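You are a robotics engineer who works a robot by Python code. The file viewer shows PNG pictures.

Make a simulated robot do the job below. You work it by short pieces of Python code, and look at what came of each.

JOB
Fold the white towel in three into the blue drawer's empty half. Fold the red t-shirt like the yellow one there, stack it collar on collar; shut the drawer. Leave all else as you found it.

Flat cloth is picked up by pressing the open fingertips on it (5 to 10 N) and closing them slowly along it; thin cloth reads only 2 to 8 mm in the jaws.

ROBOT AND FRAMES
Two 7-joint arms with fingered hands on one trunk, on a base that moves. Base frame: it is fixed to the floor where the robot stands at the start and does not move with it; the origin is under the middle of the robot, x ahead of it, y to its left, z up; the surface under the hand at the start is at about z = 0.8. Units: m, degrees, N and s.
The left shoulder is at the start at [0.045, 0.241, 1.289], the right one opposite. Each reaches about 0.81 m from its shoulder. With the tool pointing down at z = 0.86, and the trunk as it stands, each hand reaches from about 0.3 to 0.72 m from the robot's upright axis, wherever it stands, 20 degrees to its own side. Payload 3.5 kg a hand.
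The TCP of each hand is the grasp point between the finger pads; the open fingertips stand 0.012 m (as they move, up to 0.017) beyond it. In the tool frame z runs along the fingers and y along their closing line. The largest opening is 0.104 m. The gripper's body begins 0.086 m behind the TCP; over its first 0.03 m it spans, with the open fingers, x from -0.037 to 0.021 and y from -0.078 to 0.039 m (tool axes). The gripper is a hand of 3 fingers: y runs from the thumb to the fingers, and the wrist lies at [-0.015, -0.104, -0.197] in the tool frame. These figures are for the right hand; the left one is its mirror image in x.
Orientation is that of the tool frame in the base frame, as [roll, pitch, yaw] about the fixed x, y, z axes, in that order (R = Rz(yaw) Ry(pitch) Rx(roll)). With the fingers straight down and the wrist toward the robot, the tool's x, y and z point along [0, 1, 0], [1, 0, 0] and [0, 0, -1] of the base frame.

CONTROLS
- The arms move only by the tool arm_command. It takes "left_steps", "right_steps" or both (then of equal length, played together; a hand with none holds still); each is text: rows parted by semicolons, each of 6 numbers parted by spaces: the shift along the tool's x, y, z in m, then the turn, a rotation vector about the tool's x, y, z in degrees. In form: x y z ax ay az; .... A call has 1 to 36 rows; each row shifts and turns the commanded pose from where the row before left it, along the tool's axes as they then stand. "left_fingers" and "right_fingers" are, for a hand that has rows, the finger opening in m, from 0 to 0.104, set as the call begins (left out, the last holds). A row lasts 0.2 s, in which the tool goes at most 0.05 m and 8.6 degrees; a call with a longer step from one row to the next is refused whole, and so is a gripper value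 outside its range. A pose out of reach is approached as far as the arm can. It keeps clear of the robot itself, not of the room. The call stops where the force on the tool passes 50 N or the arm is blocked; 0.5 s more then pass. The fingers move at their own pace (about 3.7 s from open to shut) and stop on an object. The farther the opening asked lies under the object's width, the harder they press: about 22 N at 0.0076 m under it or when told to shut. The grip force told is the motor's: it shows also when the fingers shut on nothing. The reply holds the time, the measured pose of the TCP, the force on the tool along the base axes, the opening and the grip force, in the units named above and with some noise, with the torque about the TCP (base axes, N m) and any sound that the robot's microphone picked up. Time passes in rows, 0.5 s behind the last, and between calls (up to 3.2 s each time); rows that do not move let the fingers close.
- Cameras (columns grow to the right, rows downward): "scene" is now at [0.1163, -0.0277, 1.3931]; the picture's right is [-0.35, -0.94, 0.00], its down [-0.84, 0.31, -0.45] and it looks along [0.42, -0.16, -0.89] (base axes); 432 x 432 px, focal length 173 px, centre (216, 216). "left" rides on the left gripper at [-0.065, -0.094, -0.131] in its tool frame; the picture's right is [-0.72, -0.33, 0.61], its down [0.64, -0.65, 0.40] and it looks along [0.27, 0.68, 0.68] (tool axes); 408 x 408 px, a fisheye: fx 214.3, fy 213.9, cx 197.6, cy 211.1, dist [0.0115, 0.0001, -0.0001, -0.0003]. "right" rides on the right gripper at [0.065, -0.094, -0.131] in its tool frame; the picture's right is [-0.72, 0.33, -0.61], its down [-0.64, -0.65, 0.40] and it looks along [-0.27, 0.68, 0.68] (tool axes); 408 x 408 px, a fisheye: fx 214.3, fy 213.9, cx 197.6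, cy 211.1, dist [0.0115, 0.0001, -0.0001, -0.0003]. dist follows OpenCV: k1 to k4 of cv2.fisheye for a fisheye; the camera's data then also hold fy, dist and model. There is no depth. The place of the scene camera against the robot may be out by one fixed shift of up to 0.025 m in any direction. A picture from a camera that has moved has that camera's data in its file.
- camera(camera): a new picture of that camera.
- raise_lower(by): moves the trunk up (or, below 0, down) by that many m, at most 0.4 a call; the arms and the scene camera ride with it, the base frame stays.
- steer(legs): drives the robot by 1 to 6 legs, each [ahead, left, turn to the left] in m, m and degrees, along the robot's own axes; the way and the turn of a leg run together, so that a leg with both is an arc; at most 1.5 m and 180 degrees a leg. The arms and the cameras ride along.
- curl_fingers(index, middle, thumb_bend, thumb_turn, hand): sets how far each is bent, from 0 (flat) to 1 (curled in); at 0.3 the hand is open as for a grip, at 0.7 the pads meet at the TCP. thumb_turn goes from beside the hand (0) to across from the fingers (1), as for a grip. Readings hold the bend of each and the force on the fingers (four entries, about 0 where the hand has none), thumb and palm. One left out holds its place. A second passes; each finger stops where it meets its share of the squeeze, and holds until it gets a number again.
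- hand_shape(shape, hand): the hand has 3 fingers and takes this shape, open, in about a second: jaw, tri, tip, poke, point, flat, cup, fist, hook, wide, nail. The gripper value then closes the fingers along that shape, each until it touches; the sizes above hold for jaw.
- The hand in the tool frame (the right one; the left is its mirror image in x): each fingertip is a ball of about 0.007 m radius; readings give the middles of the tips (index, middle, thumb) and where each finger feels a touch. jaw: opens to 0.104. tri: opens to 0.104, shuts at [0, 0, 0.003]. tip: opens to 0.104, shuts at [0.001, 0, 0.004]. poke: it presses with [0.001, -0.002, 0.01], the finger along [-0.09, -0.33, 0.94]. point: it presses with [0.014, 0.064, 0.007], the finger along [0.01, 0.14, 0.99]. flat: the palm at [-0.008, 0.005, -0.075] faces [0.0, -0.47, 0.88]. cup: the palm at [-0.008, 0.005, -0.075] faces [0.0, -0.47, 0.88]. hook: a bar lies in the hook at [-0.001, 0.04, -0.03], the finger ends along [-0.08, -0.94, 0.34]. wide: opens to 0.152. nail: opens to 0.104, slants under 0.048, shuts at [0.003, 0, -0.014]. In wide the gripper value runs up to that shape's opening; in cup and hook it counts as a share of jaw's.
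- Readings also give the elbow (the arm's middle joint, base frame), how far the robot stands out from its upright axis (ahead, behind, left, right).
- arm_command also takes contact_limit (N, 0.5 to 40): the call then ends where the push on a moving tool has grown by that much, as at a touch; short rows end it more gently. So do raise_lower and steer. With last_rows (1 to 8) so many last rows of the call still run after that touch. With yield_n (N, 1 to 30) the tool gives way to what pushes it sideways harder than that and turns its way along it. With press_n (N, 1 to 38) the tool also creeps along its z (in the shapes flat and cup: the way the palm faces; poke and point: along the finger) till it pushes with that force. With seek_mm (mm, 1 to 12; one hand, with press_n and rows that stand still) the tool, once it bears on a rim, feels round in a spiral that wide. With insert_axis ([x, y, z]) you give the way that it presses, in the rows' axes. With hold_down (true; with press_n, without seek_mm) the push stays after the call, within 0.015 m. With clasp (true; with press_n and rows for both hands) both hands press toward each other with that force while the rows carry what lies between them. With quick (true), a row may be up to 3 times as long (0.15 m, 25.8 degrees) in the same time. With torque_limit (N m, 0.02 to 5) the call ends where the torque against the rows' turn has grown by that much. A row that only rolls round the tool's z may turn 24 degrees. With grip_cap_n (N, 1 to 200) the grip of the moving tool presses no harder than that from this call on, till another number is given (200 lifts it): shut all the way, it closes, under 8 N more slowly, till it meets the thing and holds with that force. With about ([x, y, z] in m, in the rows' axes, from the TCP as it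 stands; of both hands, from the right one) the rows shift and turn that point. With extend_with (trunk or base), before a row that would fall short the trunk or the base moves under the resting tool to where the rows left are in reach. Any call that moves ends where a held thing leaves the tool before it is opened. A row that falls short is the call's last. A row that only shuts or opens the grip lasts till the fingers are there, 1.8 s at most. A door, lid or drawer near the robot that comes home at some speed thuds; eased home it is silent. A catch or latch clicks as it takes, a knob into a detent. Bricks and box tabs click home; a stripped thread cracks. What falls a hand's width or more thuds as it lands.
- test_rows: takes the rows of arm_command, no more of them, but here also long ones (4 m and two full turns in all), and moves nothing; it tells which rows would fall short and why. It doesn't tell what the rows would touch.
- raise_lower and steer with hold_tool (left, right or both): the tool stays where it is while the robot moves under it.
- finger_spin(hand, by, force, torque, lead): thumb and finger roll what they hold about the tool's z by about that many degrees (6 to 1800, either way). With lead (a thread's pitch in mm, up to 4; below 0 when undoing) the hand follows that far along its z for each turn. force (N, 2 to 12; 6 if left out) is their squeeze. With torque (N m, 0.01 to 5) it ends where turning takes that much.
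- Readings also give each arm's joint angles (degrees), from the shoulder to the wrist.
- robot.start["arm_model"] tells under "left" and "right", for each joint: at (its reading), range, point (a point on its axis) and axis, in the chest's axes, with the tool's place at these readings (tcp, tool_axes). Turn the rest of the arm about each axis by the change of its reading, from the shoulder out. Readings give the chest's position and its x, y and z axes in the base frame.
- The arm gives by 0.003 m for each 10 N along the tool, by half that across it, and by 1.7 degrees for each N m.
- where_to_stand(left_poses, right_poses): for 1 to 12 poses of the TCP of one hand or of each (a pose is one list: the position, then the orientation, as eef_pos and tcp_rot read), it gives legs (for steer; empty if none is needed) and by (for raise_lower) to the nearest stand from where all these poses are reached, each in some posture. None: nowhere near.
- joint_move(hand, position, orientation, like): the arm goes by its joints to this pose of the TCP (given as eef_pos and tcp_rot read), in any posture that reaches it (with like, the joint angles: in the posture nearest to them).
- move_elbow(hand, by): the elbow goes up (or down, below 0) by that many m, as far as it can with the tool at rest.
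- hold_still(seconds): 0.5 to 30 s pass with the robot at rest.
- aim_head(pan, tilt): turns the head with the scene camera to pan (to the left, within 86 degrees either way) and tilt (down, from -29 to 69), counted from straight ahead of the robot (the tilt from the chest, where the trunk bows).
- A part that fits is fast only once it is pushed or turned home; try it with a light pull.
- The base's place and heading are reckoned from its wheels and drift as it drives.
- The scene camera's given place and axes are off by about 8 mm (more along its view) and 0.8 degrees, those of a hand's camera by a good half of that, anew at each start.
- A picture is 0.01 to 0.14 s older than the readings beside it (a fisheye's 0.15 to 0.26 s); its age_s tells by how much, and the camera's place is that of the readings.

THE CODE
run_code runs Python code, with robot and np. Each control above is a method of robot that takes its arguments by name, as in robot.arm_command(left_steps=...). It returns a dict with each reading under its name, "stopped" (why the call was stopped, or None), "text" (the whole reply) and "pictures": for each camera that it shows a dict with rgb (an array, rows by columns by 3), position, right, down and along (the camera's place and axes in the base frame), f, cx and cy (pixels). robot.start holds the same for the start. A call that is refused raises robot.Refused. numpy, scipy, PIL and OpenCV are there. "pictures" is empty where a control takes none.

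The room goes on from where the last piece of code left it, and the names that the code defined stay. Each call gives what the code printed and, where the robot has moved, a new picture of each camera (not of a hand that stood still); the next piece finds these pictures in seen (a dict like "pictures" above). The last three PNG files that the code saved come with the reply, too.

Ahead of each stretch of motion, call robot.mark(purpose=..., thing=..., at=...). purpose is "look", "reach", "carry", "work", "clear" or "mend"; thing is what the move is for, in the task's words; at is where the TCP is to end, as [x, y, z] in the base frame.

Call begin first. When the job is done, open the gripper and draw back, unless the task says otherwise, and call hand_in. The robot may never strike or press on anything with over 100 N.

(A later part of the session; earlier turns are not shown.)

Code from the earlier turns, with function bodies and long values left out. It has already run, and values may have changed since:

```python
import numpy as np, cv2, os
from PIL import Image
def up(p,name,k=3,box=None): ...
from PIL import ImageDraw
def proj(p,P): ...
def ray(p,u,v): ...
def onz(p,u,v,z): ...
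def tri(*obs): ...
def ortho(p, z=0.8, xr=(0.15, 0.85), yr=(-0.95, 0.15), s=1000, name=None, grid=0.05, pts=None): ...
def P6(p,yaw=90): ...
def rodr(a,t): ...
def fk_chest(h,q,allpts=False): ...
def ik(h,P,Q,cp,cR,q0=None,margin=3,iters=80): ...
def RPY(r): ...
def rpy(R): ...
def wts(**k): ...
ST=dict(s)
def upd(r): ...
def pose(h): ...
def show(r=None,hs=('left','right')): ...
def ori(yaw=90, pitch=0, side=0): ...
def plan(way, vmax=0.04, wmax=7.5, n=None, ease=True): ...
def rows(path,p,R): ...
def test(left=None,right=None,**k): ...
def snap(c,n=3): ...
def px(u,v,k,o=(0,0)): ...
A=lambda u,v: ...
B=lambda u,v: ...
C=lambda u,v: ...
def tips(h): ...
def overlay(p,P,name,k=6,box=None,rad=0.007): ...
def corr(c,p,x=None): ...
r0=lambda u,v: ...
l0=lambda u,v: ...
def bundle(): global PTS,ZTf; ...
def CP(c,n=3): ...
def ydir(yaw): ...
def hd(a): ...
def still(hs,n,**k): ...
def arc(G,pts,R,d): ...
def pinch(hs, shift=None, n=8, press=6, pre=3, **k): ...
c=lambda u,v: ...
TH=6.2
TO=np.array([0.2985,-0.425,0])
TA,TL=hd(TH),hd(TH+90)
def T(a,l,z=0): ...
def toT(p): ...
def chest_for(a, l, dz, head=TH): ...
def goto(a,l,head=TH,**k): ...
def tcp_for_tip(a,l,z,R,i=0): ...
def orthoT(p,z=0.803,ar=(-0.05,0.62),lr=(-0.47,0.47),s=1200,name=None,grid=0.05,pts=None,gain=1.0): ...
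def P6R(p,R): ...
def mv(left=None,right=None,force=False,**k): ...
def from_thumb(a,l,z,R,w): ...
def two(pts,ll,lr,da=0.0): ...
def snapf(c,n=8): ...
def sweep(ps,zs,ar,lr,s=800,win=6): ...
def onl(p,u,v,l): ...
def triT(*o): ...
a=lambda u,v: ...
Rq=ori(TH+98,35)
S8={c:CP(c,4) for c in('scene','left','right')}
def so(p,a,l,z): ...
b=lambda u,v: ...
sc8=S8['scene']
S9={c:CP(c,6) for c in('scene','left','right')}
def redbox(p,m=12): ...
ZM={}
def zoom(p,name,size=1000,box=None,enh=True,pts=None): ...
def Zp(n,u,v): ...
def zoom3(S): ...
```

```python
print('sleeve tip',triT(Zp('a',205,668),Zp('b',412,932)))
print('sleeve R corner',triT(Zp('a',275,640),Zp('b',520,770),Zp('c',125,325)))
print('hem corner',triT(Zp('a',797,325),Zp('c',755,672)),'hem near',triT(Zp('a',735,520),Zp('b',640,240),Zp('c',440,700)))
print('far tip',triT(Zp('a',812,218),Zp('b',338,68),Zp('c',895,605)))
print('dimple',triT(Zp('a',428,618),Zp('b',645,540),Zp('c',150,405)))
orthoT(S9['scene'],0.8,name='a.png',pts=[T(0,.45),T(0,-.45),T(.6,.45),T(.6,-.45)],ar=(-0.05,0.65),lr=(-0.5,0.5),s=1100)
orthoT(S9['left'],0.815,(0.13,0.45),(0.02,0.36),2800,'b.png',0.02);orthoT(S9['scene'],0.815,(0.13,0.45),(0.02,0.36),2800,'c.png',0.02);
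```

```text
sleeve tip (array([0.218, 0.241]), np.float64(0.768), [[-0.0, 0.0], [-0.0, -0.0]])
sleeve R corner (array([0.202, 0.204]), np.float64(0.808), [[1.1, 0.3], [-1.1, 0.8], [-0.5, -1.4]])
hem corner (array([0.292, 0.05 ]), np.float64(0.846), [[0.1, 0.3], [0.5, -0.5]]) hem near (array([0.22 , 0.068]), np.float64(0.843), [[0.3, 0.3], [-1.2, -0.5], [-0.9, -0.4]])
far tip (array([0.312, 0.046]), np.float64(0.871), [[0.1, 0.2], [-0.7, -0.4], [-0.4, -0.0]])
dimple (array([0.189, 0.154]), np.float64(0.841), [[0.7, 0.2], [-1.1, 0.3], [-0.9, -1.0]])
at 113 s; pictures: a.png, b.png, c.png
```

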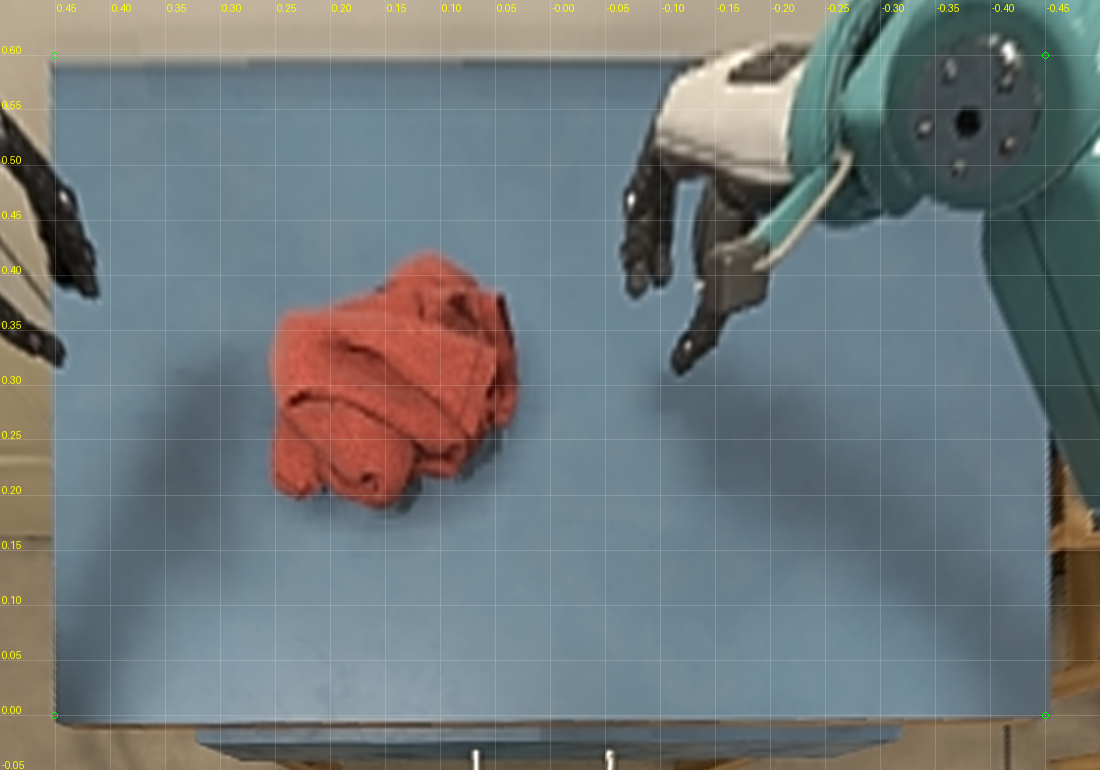

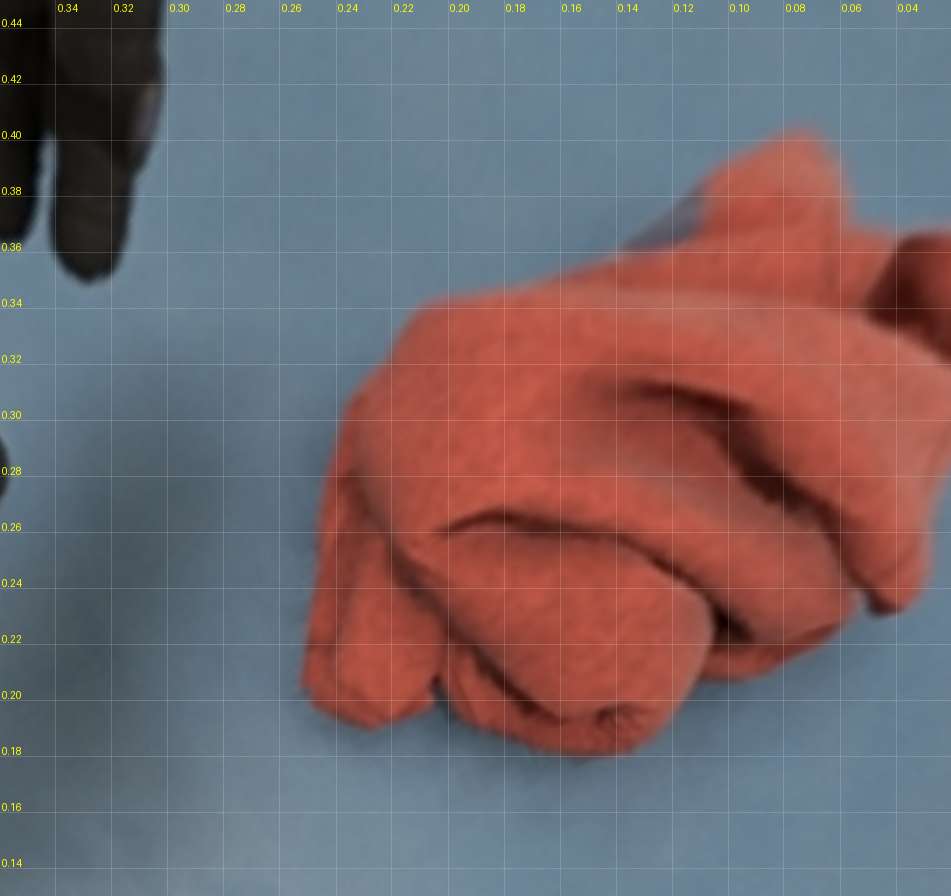

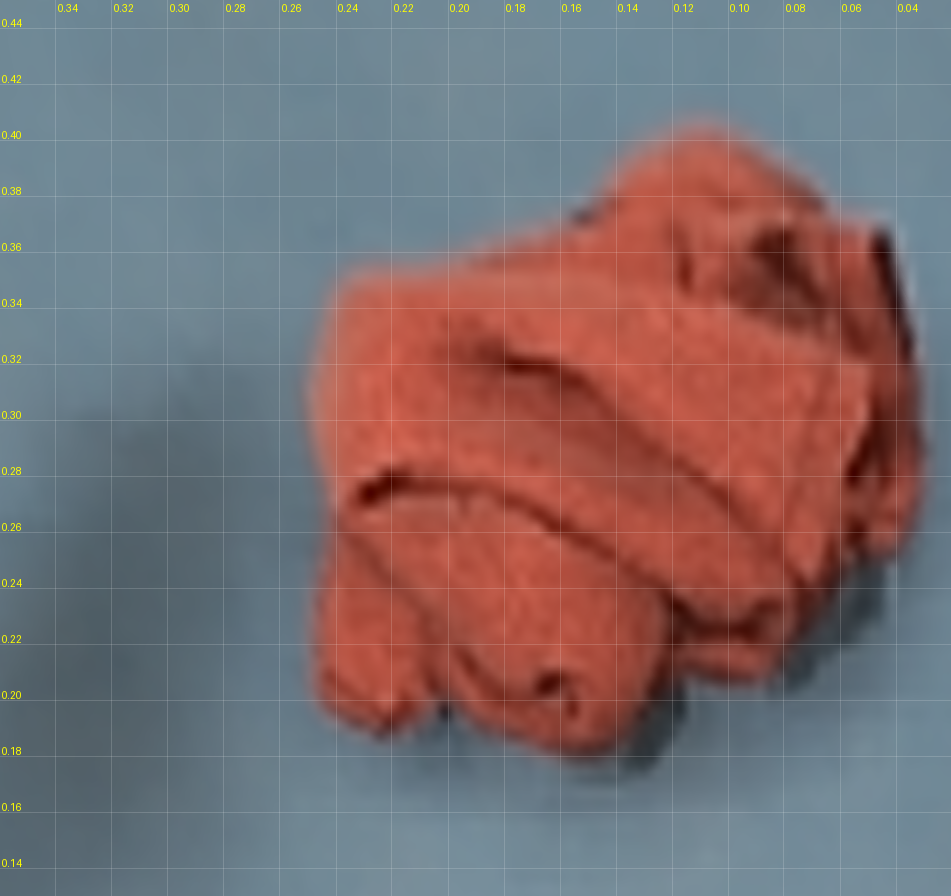

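```python
Rg=ori(TH+68,4)
robot.mark(purpose='reach',thing='red t-shirt, sleeve',at=[float(v) for v in T(0.203,0.232,0.815)])
r=mv(left=[(T(0.2,0.245,0.91),ori(TH+69,3)),(T(0.195,0.234,0.865),Rg)],lf=0.04,vmax=0.03)
S9={c:CP(c,6) for c in('scene','left','right')}
zoom(S9['left'],'a.png',1100); orthoT(S9['left'],0.815,(0.13,0.35),(0.1,0.32),4000,'b.png',0.02,pts=tips('left'));
```

```text
| left joints allow a turn about the tool's z of: [210.0, -70.0]
L [0.4668, -0.1717, 0.8647] [176.1, -0.1, 74.3] F [-0.5, -0.3, 0.1] w 0.0384 g 0.1 el [0.123, -0.022, 0.942] q [16.1, 23.0, -19.9, 120.9, 21.0, -78.6, 9.9]
t 114.9 base [0.024, -0.385, 5.3] chest [0.0656, -0.3791, 1.2175] pitch 6.8
a.png (np.int32(156), np.int32(79), np.int32(314), np.int32(292)) 5.16
at 115 s; pictures: scene, left, a.png, b.png
```

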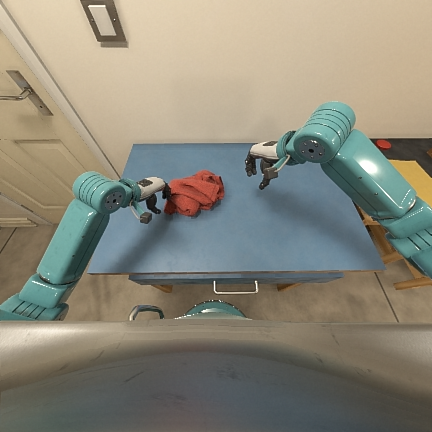

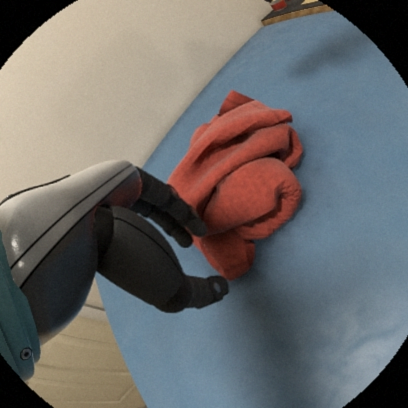

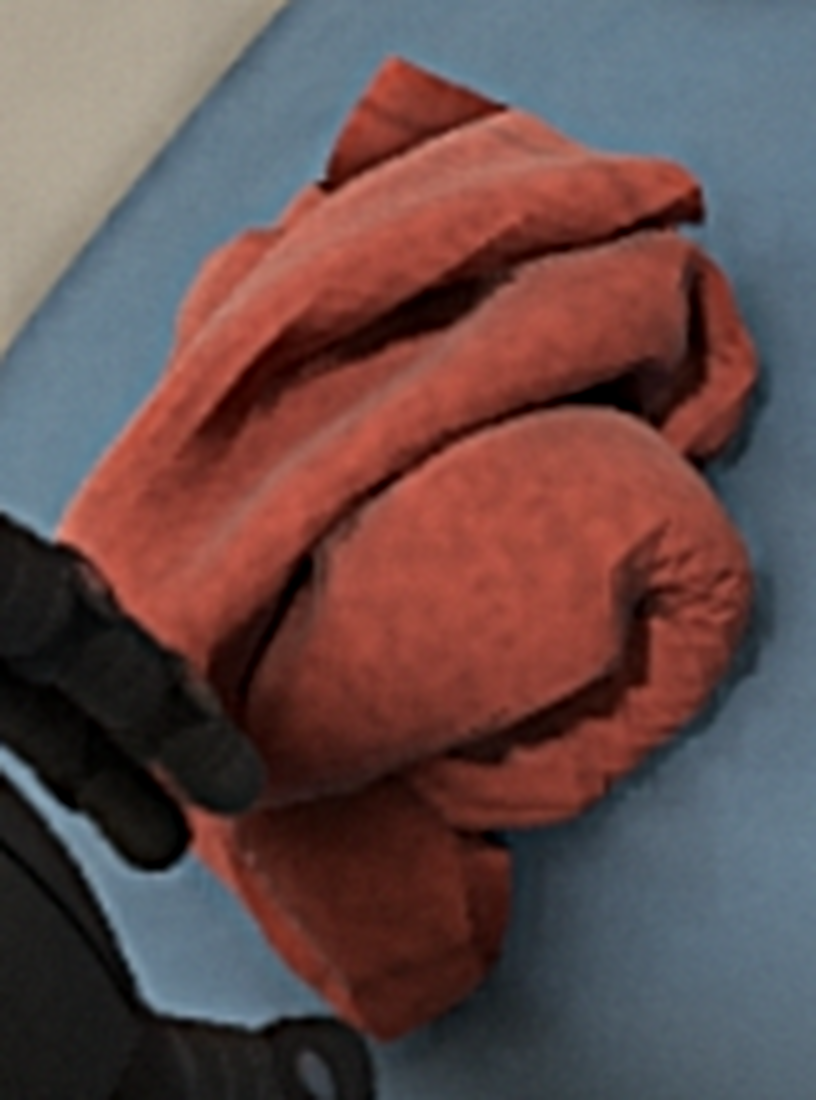

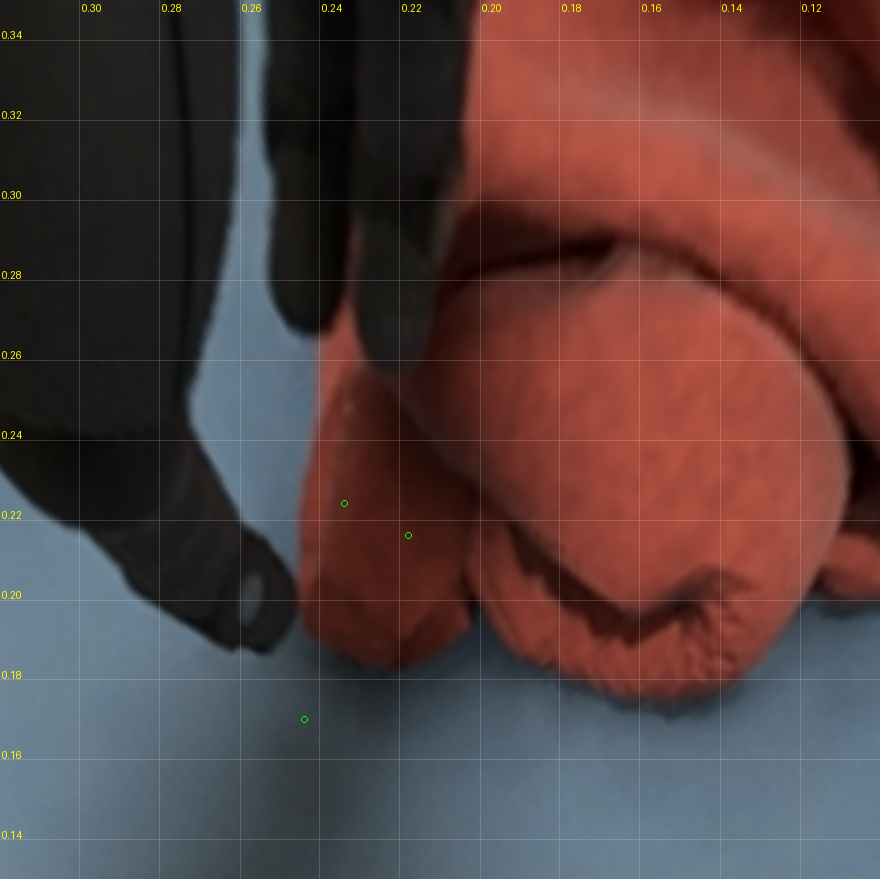

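```python
r=mv(left=[(T(0.203,0.229,0.819),Rg)],vmax=0.02,quiet=True)
pinch(('left',),n=9,press=6,pre=4)
robot.mark(purpose='work',thing='red t-shirt, lift to let it fall open',at=[float(v) for v in T(0.24,0.16,1.42)])
p,_=pose('left')
r=mv(left=[(p+[0,0,0.04],Rg),(T(0.215,0.215,0.95),ori(TH+70,12)),(T(0.24,0.17,1.12),ori(TH+72,40))],vmax=0.03)
S9={c:CP(c,4) for c in('scene','left','right')}
zoom3(S9)
```

```text
| left joints allow a turn about the tool's z of: [200.0, -50.0]
L [0.477, -0.1756, 0.8152] [175.7, 0.3, 74.3] F [-1.0, 0.0, 6.2] w 0.0 g 22.3 el [0.113, -0.031, 0.936] q [13.9, 21.6, -21.6, 112.3, 18.9, -68.4, 7.9]
t 121.2 base [0.024, -0.385, 5.3] chest [0.0651, -0.3793, 1.2176] pitch 6.8
  | left joints allow a turn about the tool's z of: [300.0, -50.0]
L [0.5181, -0.2318, 1.1172] [140.2, -0.3, 77.8] F [-1.2, -1.2, -1.7] w 0.0 g 21.7 el [0.217, -0.067, 0.964] q [34.4, 12.5, -21.9, 138.4, 7.5, -82.4, 18.1]
t 124.2 base [0.024, -0.385, 5.3] chest [0.0656, -0.3791, 1.2175] pitch 6.8
a.png (np.int32(142), np.int32(110), np.int32(237), np.int32(224)) 8.77
b.png (np.int32(190), np.int32(244), 408, 408) 4.59
c.png (np.int32(49), 0, np.int32(193), np.int32(231)) 4.33
at 124 s; pictures: scene, left, a.png, b.png, c.png
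```

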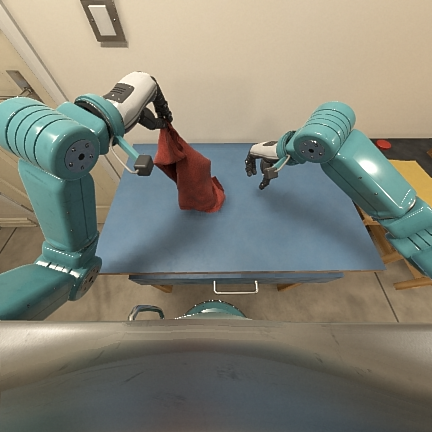

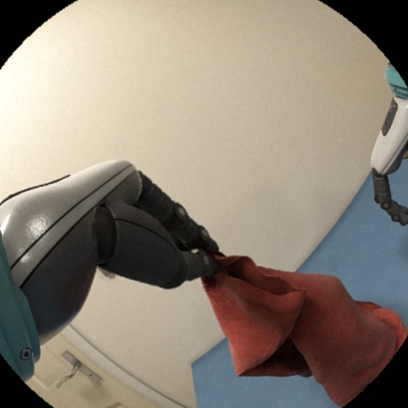

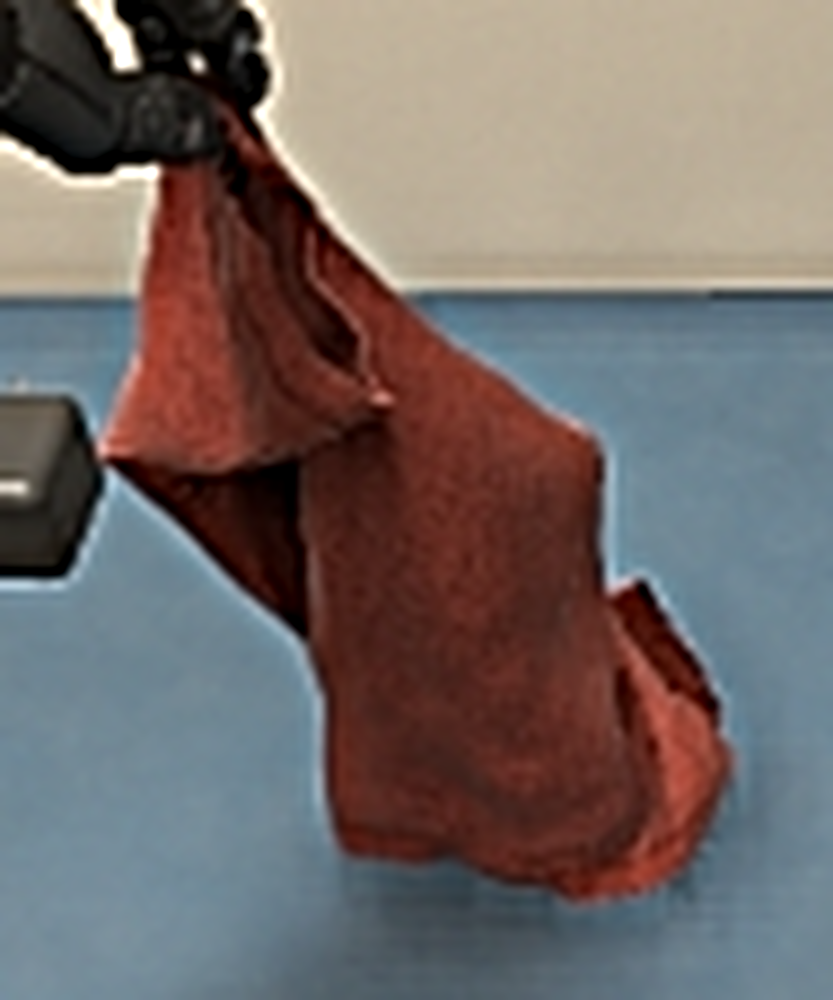

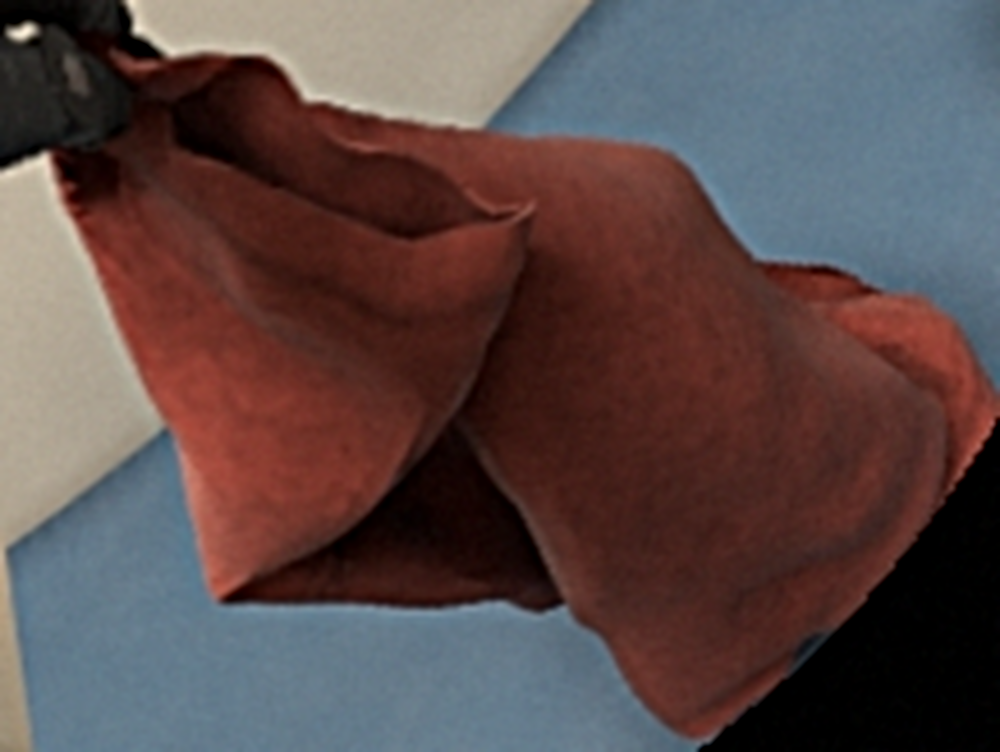

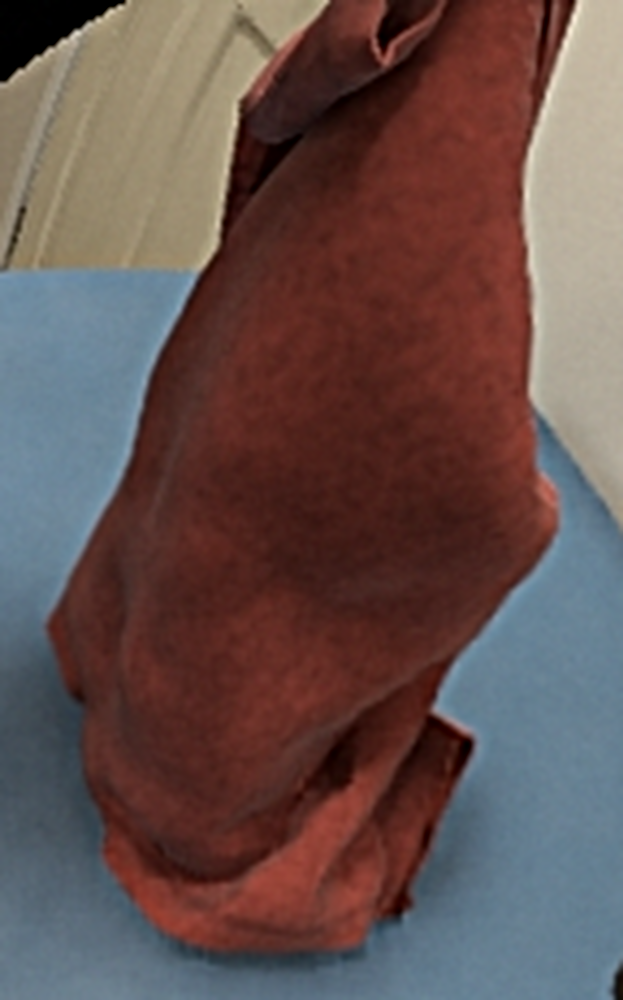

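```python
r=upd(robot.raise_lower(by=0.24,hold_tool='right')); show(r)
S9={c:CP(c,4) for c in('scene','left','right')}
zoom3(S9)
```

```text
L [0.5183, -0.2318, 1.3558] [140.3, -0.3, 77.8] F [-0.6, -1.5, -2.5] w 0.0 g 21.5 el [0.19, -0.074, 1.213] q [30.7, 11.6, -20.7, 130.0, 9.2, -76.8, 16.0]
R [0.5179, -0.4568, 0.9592] [-179.6, 0.2, 120.2] F [0.6, -0.2, 0.2] w 0.039 g 0.1 el [0.24, -0.71, 1.222] q [31.6, 24.9, -56.0, 79.4, 25.0, -46.7, 24.2]
t 129.9 base [0.024, -0.385, 5.3] chest [0.0274, -0.3828, 1.4576] pitch 0.7
a.png (np.int32(147), np.int32(100), np.int32(221), np.int32(238)) 7.25
b.png (np.int32(192), np.int32(244), np.int32(393), 408) 4.98
c.png (np.int32(32), 0, np.int32(255), np.int32(161)) 4.48
at 130 s; pictures: scene, left, a.png, b.png, c.png
```

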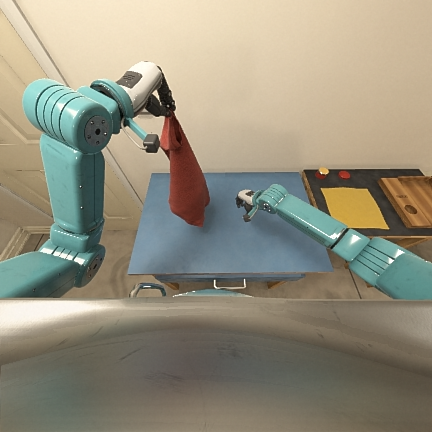

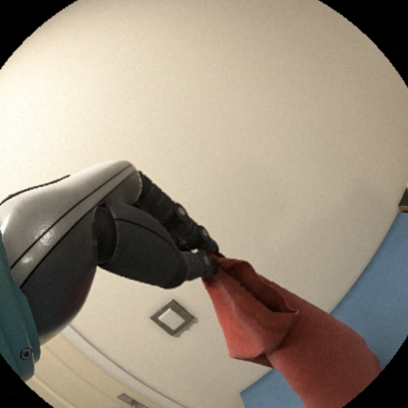

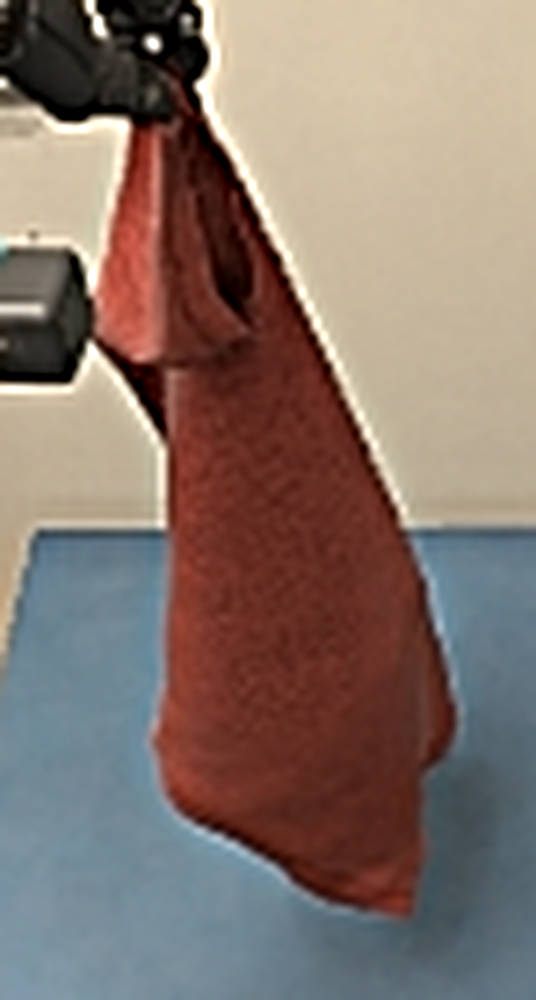

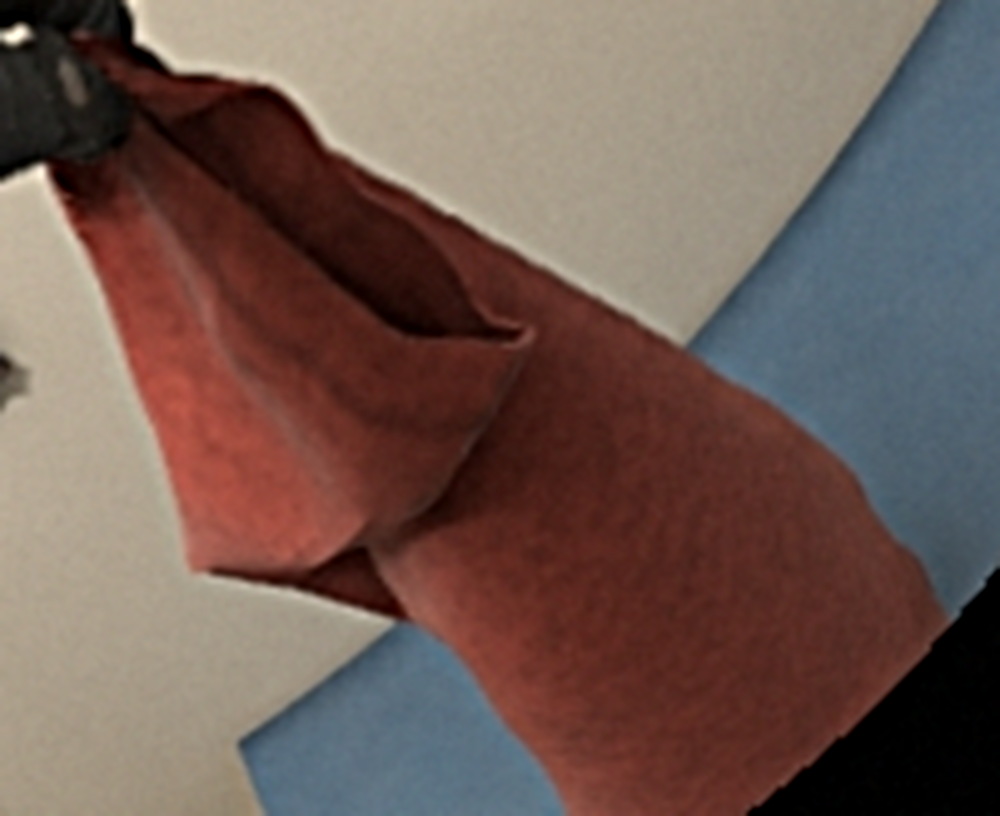

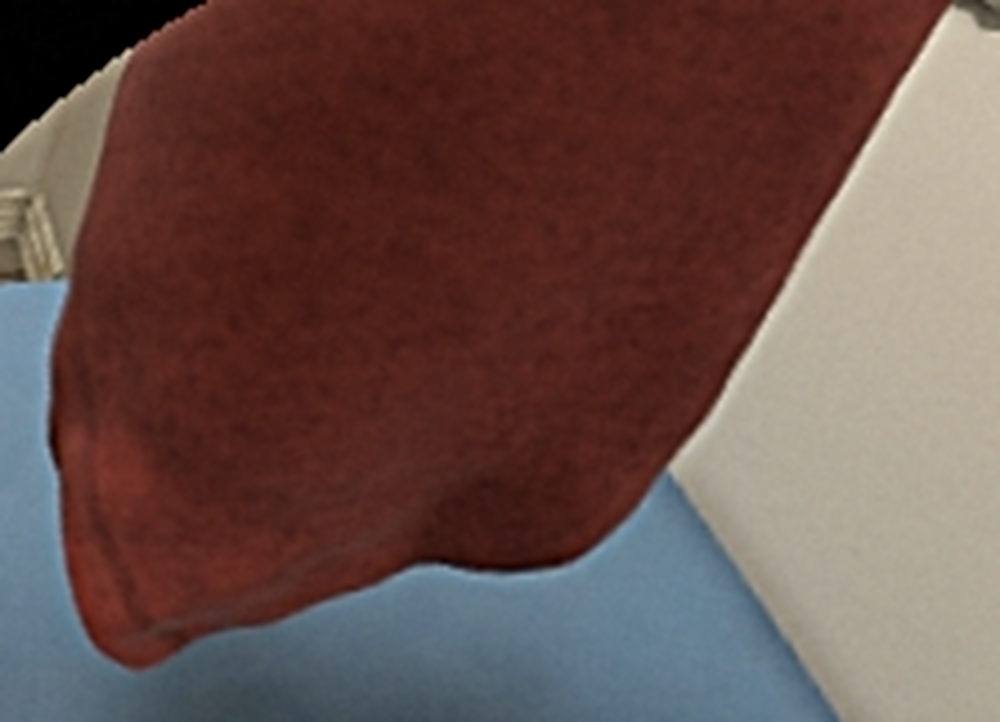

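```python
print('lowest',triT(Zp('a',412,912),Zp('c',140,668)))
print('far bulge',triT(Zp('a',440,762),Zp('c',560,570)))
print('notch',triT(Zp('a',422,778),Zp('c',425,565)))
print('sleeve corner',triT(Zp('a',247,330),Zp('b',530,335)),'armpit?',triT(Zp('a',97,338),Zp('b',195,570)))
print('hand',toT(pose('left')[0]))
def side(p,l,ar=(0.0,0.5),zr=(0.78,1.4),s=1400,name='a.png',axis='l'):
    H=int((zr[1]-zr[0])*s); W=int((ar[1]-ar[0])*s)
    Zz=zr[1]-(np.arange(H)+.5)/s; X=(ar[0]+(np.arange(W)+.5)/s) if axis=='l' else (ar[1]-(np.arange(W)+.5)/s)
    ZZ,XX=np.meshgrid(Zz,X,indexing='ij'); u,w=(TA,TL) if axis=='l' else (TL,TA)
    uv=proj(p,TO+XX[...,None]*u+l*w+ZZ[...,None]*[0,0,1]).astype(np.float32)
    im=cv2.remap(p['rgb'],uv[...,0],uv[...,1],cv2.INTER_CUBIC); im=(255*(im/255.)**0.7).astype(np.uint8)
    I=Image.fromarray(im); D=ImageDraw.Draw(I,'RGBA')
    for z in np.arange(np.ceil(zr[0]/.05)*.05,zr[1],.05): r=(zr[1]-z)*s; D.line([(0,r),(W,r)],fill=(255,255,255,40)); D.text((2,r-11),'%.2f'%z,fill=(255,255,0,255))
    for x in np.arange(np.ceil(ar[0]/.05)*.05,ar[1],.05): c=((x-ar[0]) if axis=='l' else (ar[1]-x))*s; D.line([(c,0),(c,H)],fill=(255,255,255,40)); D.text((c+2,2),'%.2f'%x,fill=(255,255,0,255))
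    I.save(name)
side(S9['right'],0.15,name='a.png'); side(S9['scene'],0.22,ar=(-0.05,0.4),name='b.png',axis='a')
```

```text
lowest (array([0.184, 0.117]), np.float64(0.884), [[-0.0, -0.3], [-0.7, 0.5]])
far bulge (array([0.274, 0.094]), np.float64(0.934), [[1.3, -2.3], [-9.8, -0.1]])
notch (array([0.261, 0.111]), np.float64(0.918), [[0.0, -0.0], [-0.1, 0.0]])
sleeve corner (array([0.182, 0.147]), np.float64(1.302), [[-0.2, 0.5], [-0.8, -1.9]]) armpit? (array([0.263, 0.228]), np.float64(1.239), [[-0.5, -0.1], [1.1, -0.6]])
hand [0.239 0.168]
at 130 s; pictures: a.png, b.png
```

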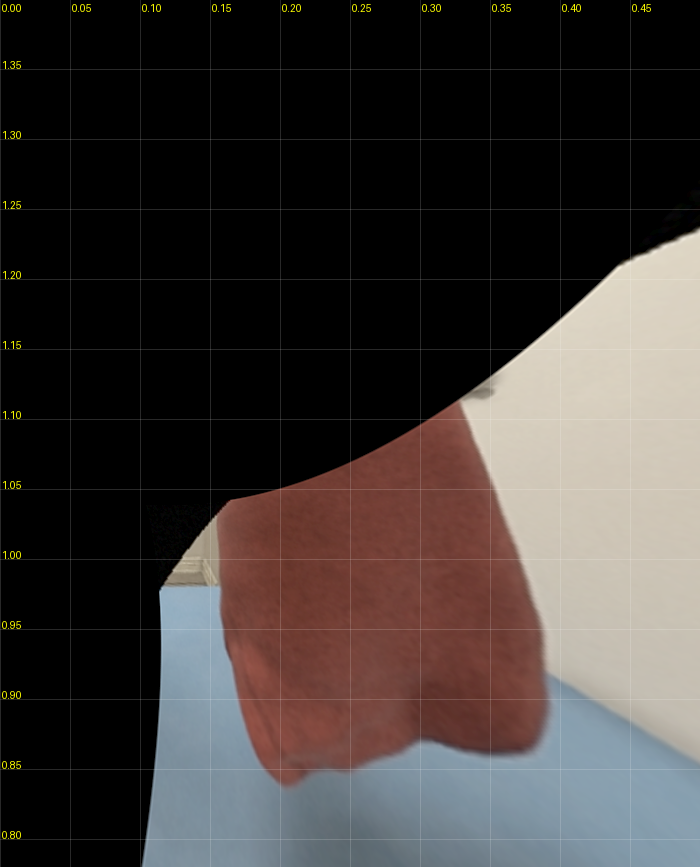

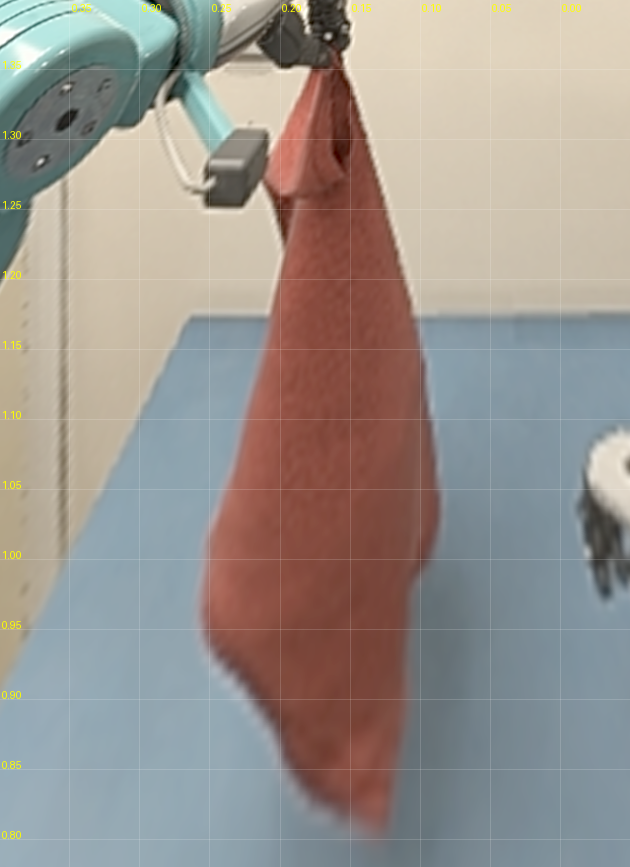

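```python
robot.mark(purpose='work',thing='red t-shirt, lay it out along the table',at=[float(v) for v in T(0.24,-0.16,0.84)])
goto(-0.27,-0.02,hold_tool='left')
pr_,Rr0=pose('right'); print(toT(pr_))
r=mv(left=[(T(0.28,0.35,1.42),ori(TH+95,45))],right=[(T(0.2,-0.36,1.15),ori(TH+112,0))],vmax=0.022)
r=upd(robot.raise_lower(by=-0.16)); show(r)
S9={c:CP(c,4) for c in('scene','left','right')}
zoom(S9['scene'],'a.png'); zoom(S9['left'],'b.png')
L=[(T(0.27,0.24,1.13),ori(TH+88,30)),(T(0.255,0.06,0.965),ori(TH+70,12)),(T(0.24,-0.08,0.87),ori(TH+58,3)),(T(0.235,-0.16,0.835),ori(TH+52,0))]
test(left=L,vmax=0.03);
```

```text
L [0.5179, -0.2284, 1.3565] [140.2, -0.3, 78.2] F [-1.0, -1.9, -2.2] w 0.0 g 21.9 el [0.164, -0.1001, 1.219] q [27.1, 22.5, -7.7, 130.3, 26.0, -72.0, 11.2]
R [0.5271, -0.5356, 0.96] [-179.6, 0.2, 121.1] F [-0.2, 0.0, 0.4] w 0.039 g 0.0 el [0.2529, -0.794, 1.223] q [31.6, 25.0, -56.0, 79.6, 25.0, -46.8, 24.2]
t 132.7 base [0.0329, -0.4721, 6.6] chest [0.0354, -0.4694, 1.4576] pitch 0.7
base in table frame [-0.269 -0.018]
[ 0.215 -0.135]
  | left joints allow a turn about the tool's z of: [210.0, -230.0]
  | right joints allow a turn about the tool's z of: [160.0, -160.0]
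L [0.5393, -0.0475, 1.4202] [135.1, -0.3, 101.3] F [-1.4, -1.1, -1.7] w 0.0 g 22.3 el [0.171, -0.055, 1.2539] q [33.0, 30.5, 6.0, 120.6, 20.8, -71.2, 13.1]
R [0.5362, -0.7619, 1.1506] [179.7, -0.1, 118.2] F [-0.3, 0.0, -0.5] w 0.039 g 0.1 el [0.207, -0.963, 1.355] q [34.2, 66.4, -40.4, 104.2, 65.0, -53.5, 8.5]
t 136.1 base [0.0329, -0.4723, 6.6] chest [0.0356, -0.47, 1.4576] pitch 0.7
L [0.5389, -0.0476, 1.2604] [135.0, -0.3, 101.2] F [-0.8, -1.0, -1.2] w 0.0 g 21.9 el [0.172, -0.036, 1.096] q [33.2, 34.9, 6.2, 125.0, 22.6, -72.1, 17.6]
R [0.5362, -0.7619, 0.991] [179.7, -0.1, 118.2] F [0.0, -0.5, 0.8] w 0.039 g 0.0 el [0.209, -0.966, 1.187] q [28.0, 67.1, -30.8, 108.9, 63.4, -55.4, 9.1]
t 138.7 base [0.0329, -0.4723, 6.6] chest [0.0548, -0.4677, 1.2972] pitch 3.8
a.png (np.int32(26), np.int32(60), np.int32(160), np.int32(221)) 6.21
b.png (np.int32(193), np.int32(244), np.int32(395), 408) 4.95
24 rows: every row is in reach
left fingertips at the last pose, as now bent (base frame): [[0.548, -0.568, 0.833], [0.557, -0.551, 0.833], [0.543, -0.556, 0.833]]
at 140 s; pictures: scene, right, left, a.png, b.png
```

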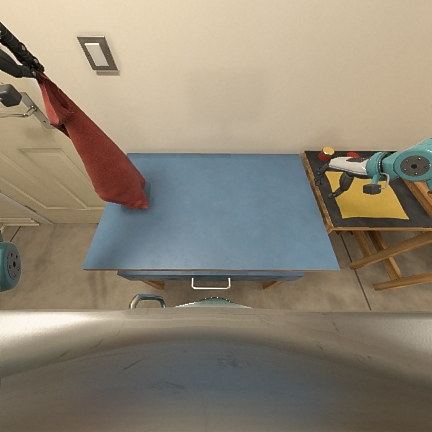

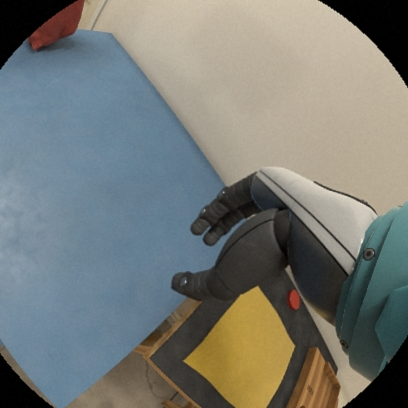

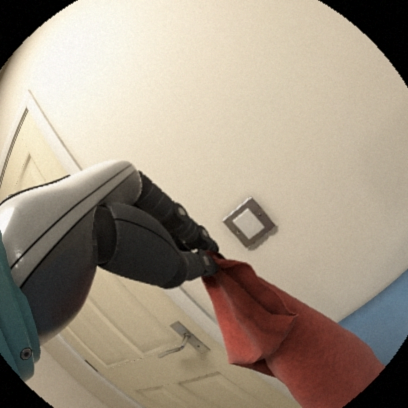

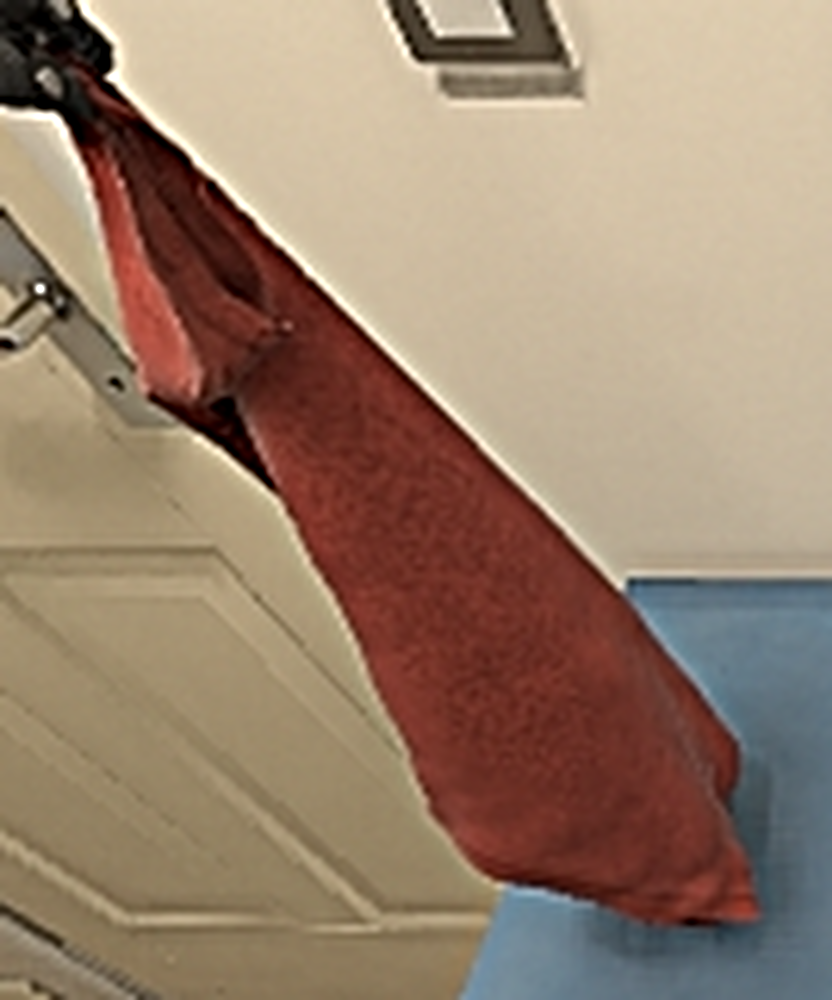

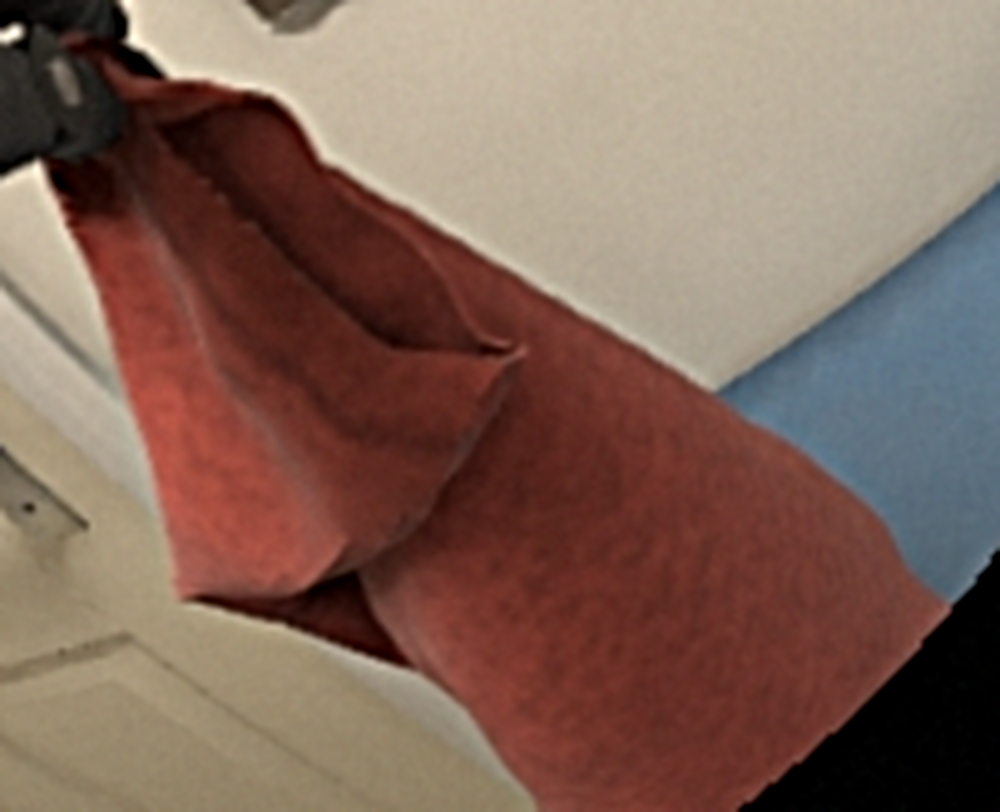

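```python
L=[(T(0.275,0.24,1.17),ori(TH+88,32)),(T(0.26,0.06,1.0),ori(TH+72,14)),(T(0.245,-0.09,0.885),ori(TH+60,4)),(T(0.24,-0.17,0.84),ori(TH+54,0))]
r=mv(left=L,vmax=0.03)
S9={c:CP(c,5) for c in('scene','left','right')}
zoom3(S9)
```

```text
| left joints allow a turn about the tool's z of: [10.0, -10.0]
L [0.5558, -0.5703, 0.8426] [179.7, 0.2, 60.0] F [-0.4, 0.1, 0.3] w 0.0 g 21.8 el [0.281, -0.321, 1.128] q [54.9, -18.2, -74.6, 36.0, 29.5, -40.8, 27.5]
t 145.3 base [0.0329, -0.4722, 6.6] chest [0.0546, -0.4675, 1.2982] pitch 3.7
a.png (np.int32(153), np.int32(139), 432, np.int32(232)) 3.58
b.png (np.int32(68), np.int32(241), np.int32(255), 408) 5.35
c.png (np.int32(2), np.int32(35), np.int32(98), np.int32(183)) 6.76
at 146 s; pictures: scene, left, a.png, b.png, c.png
```

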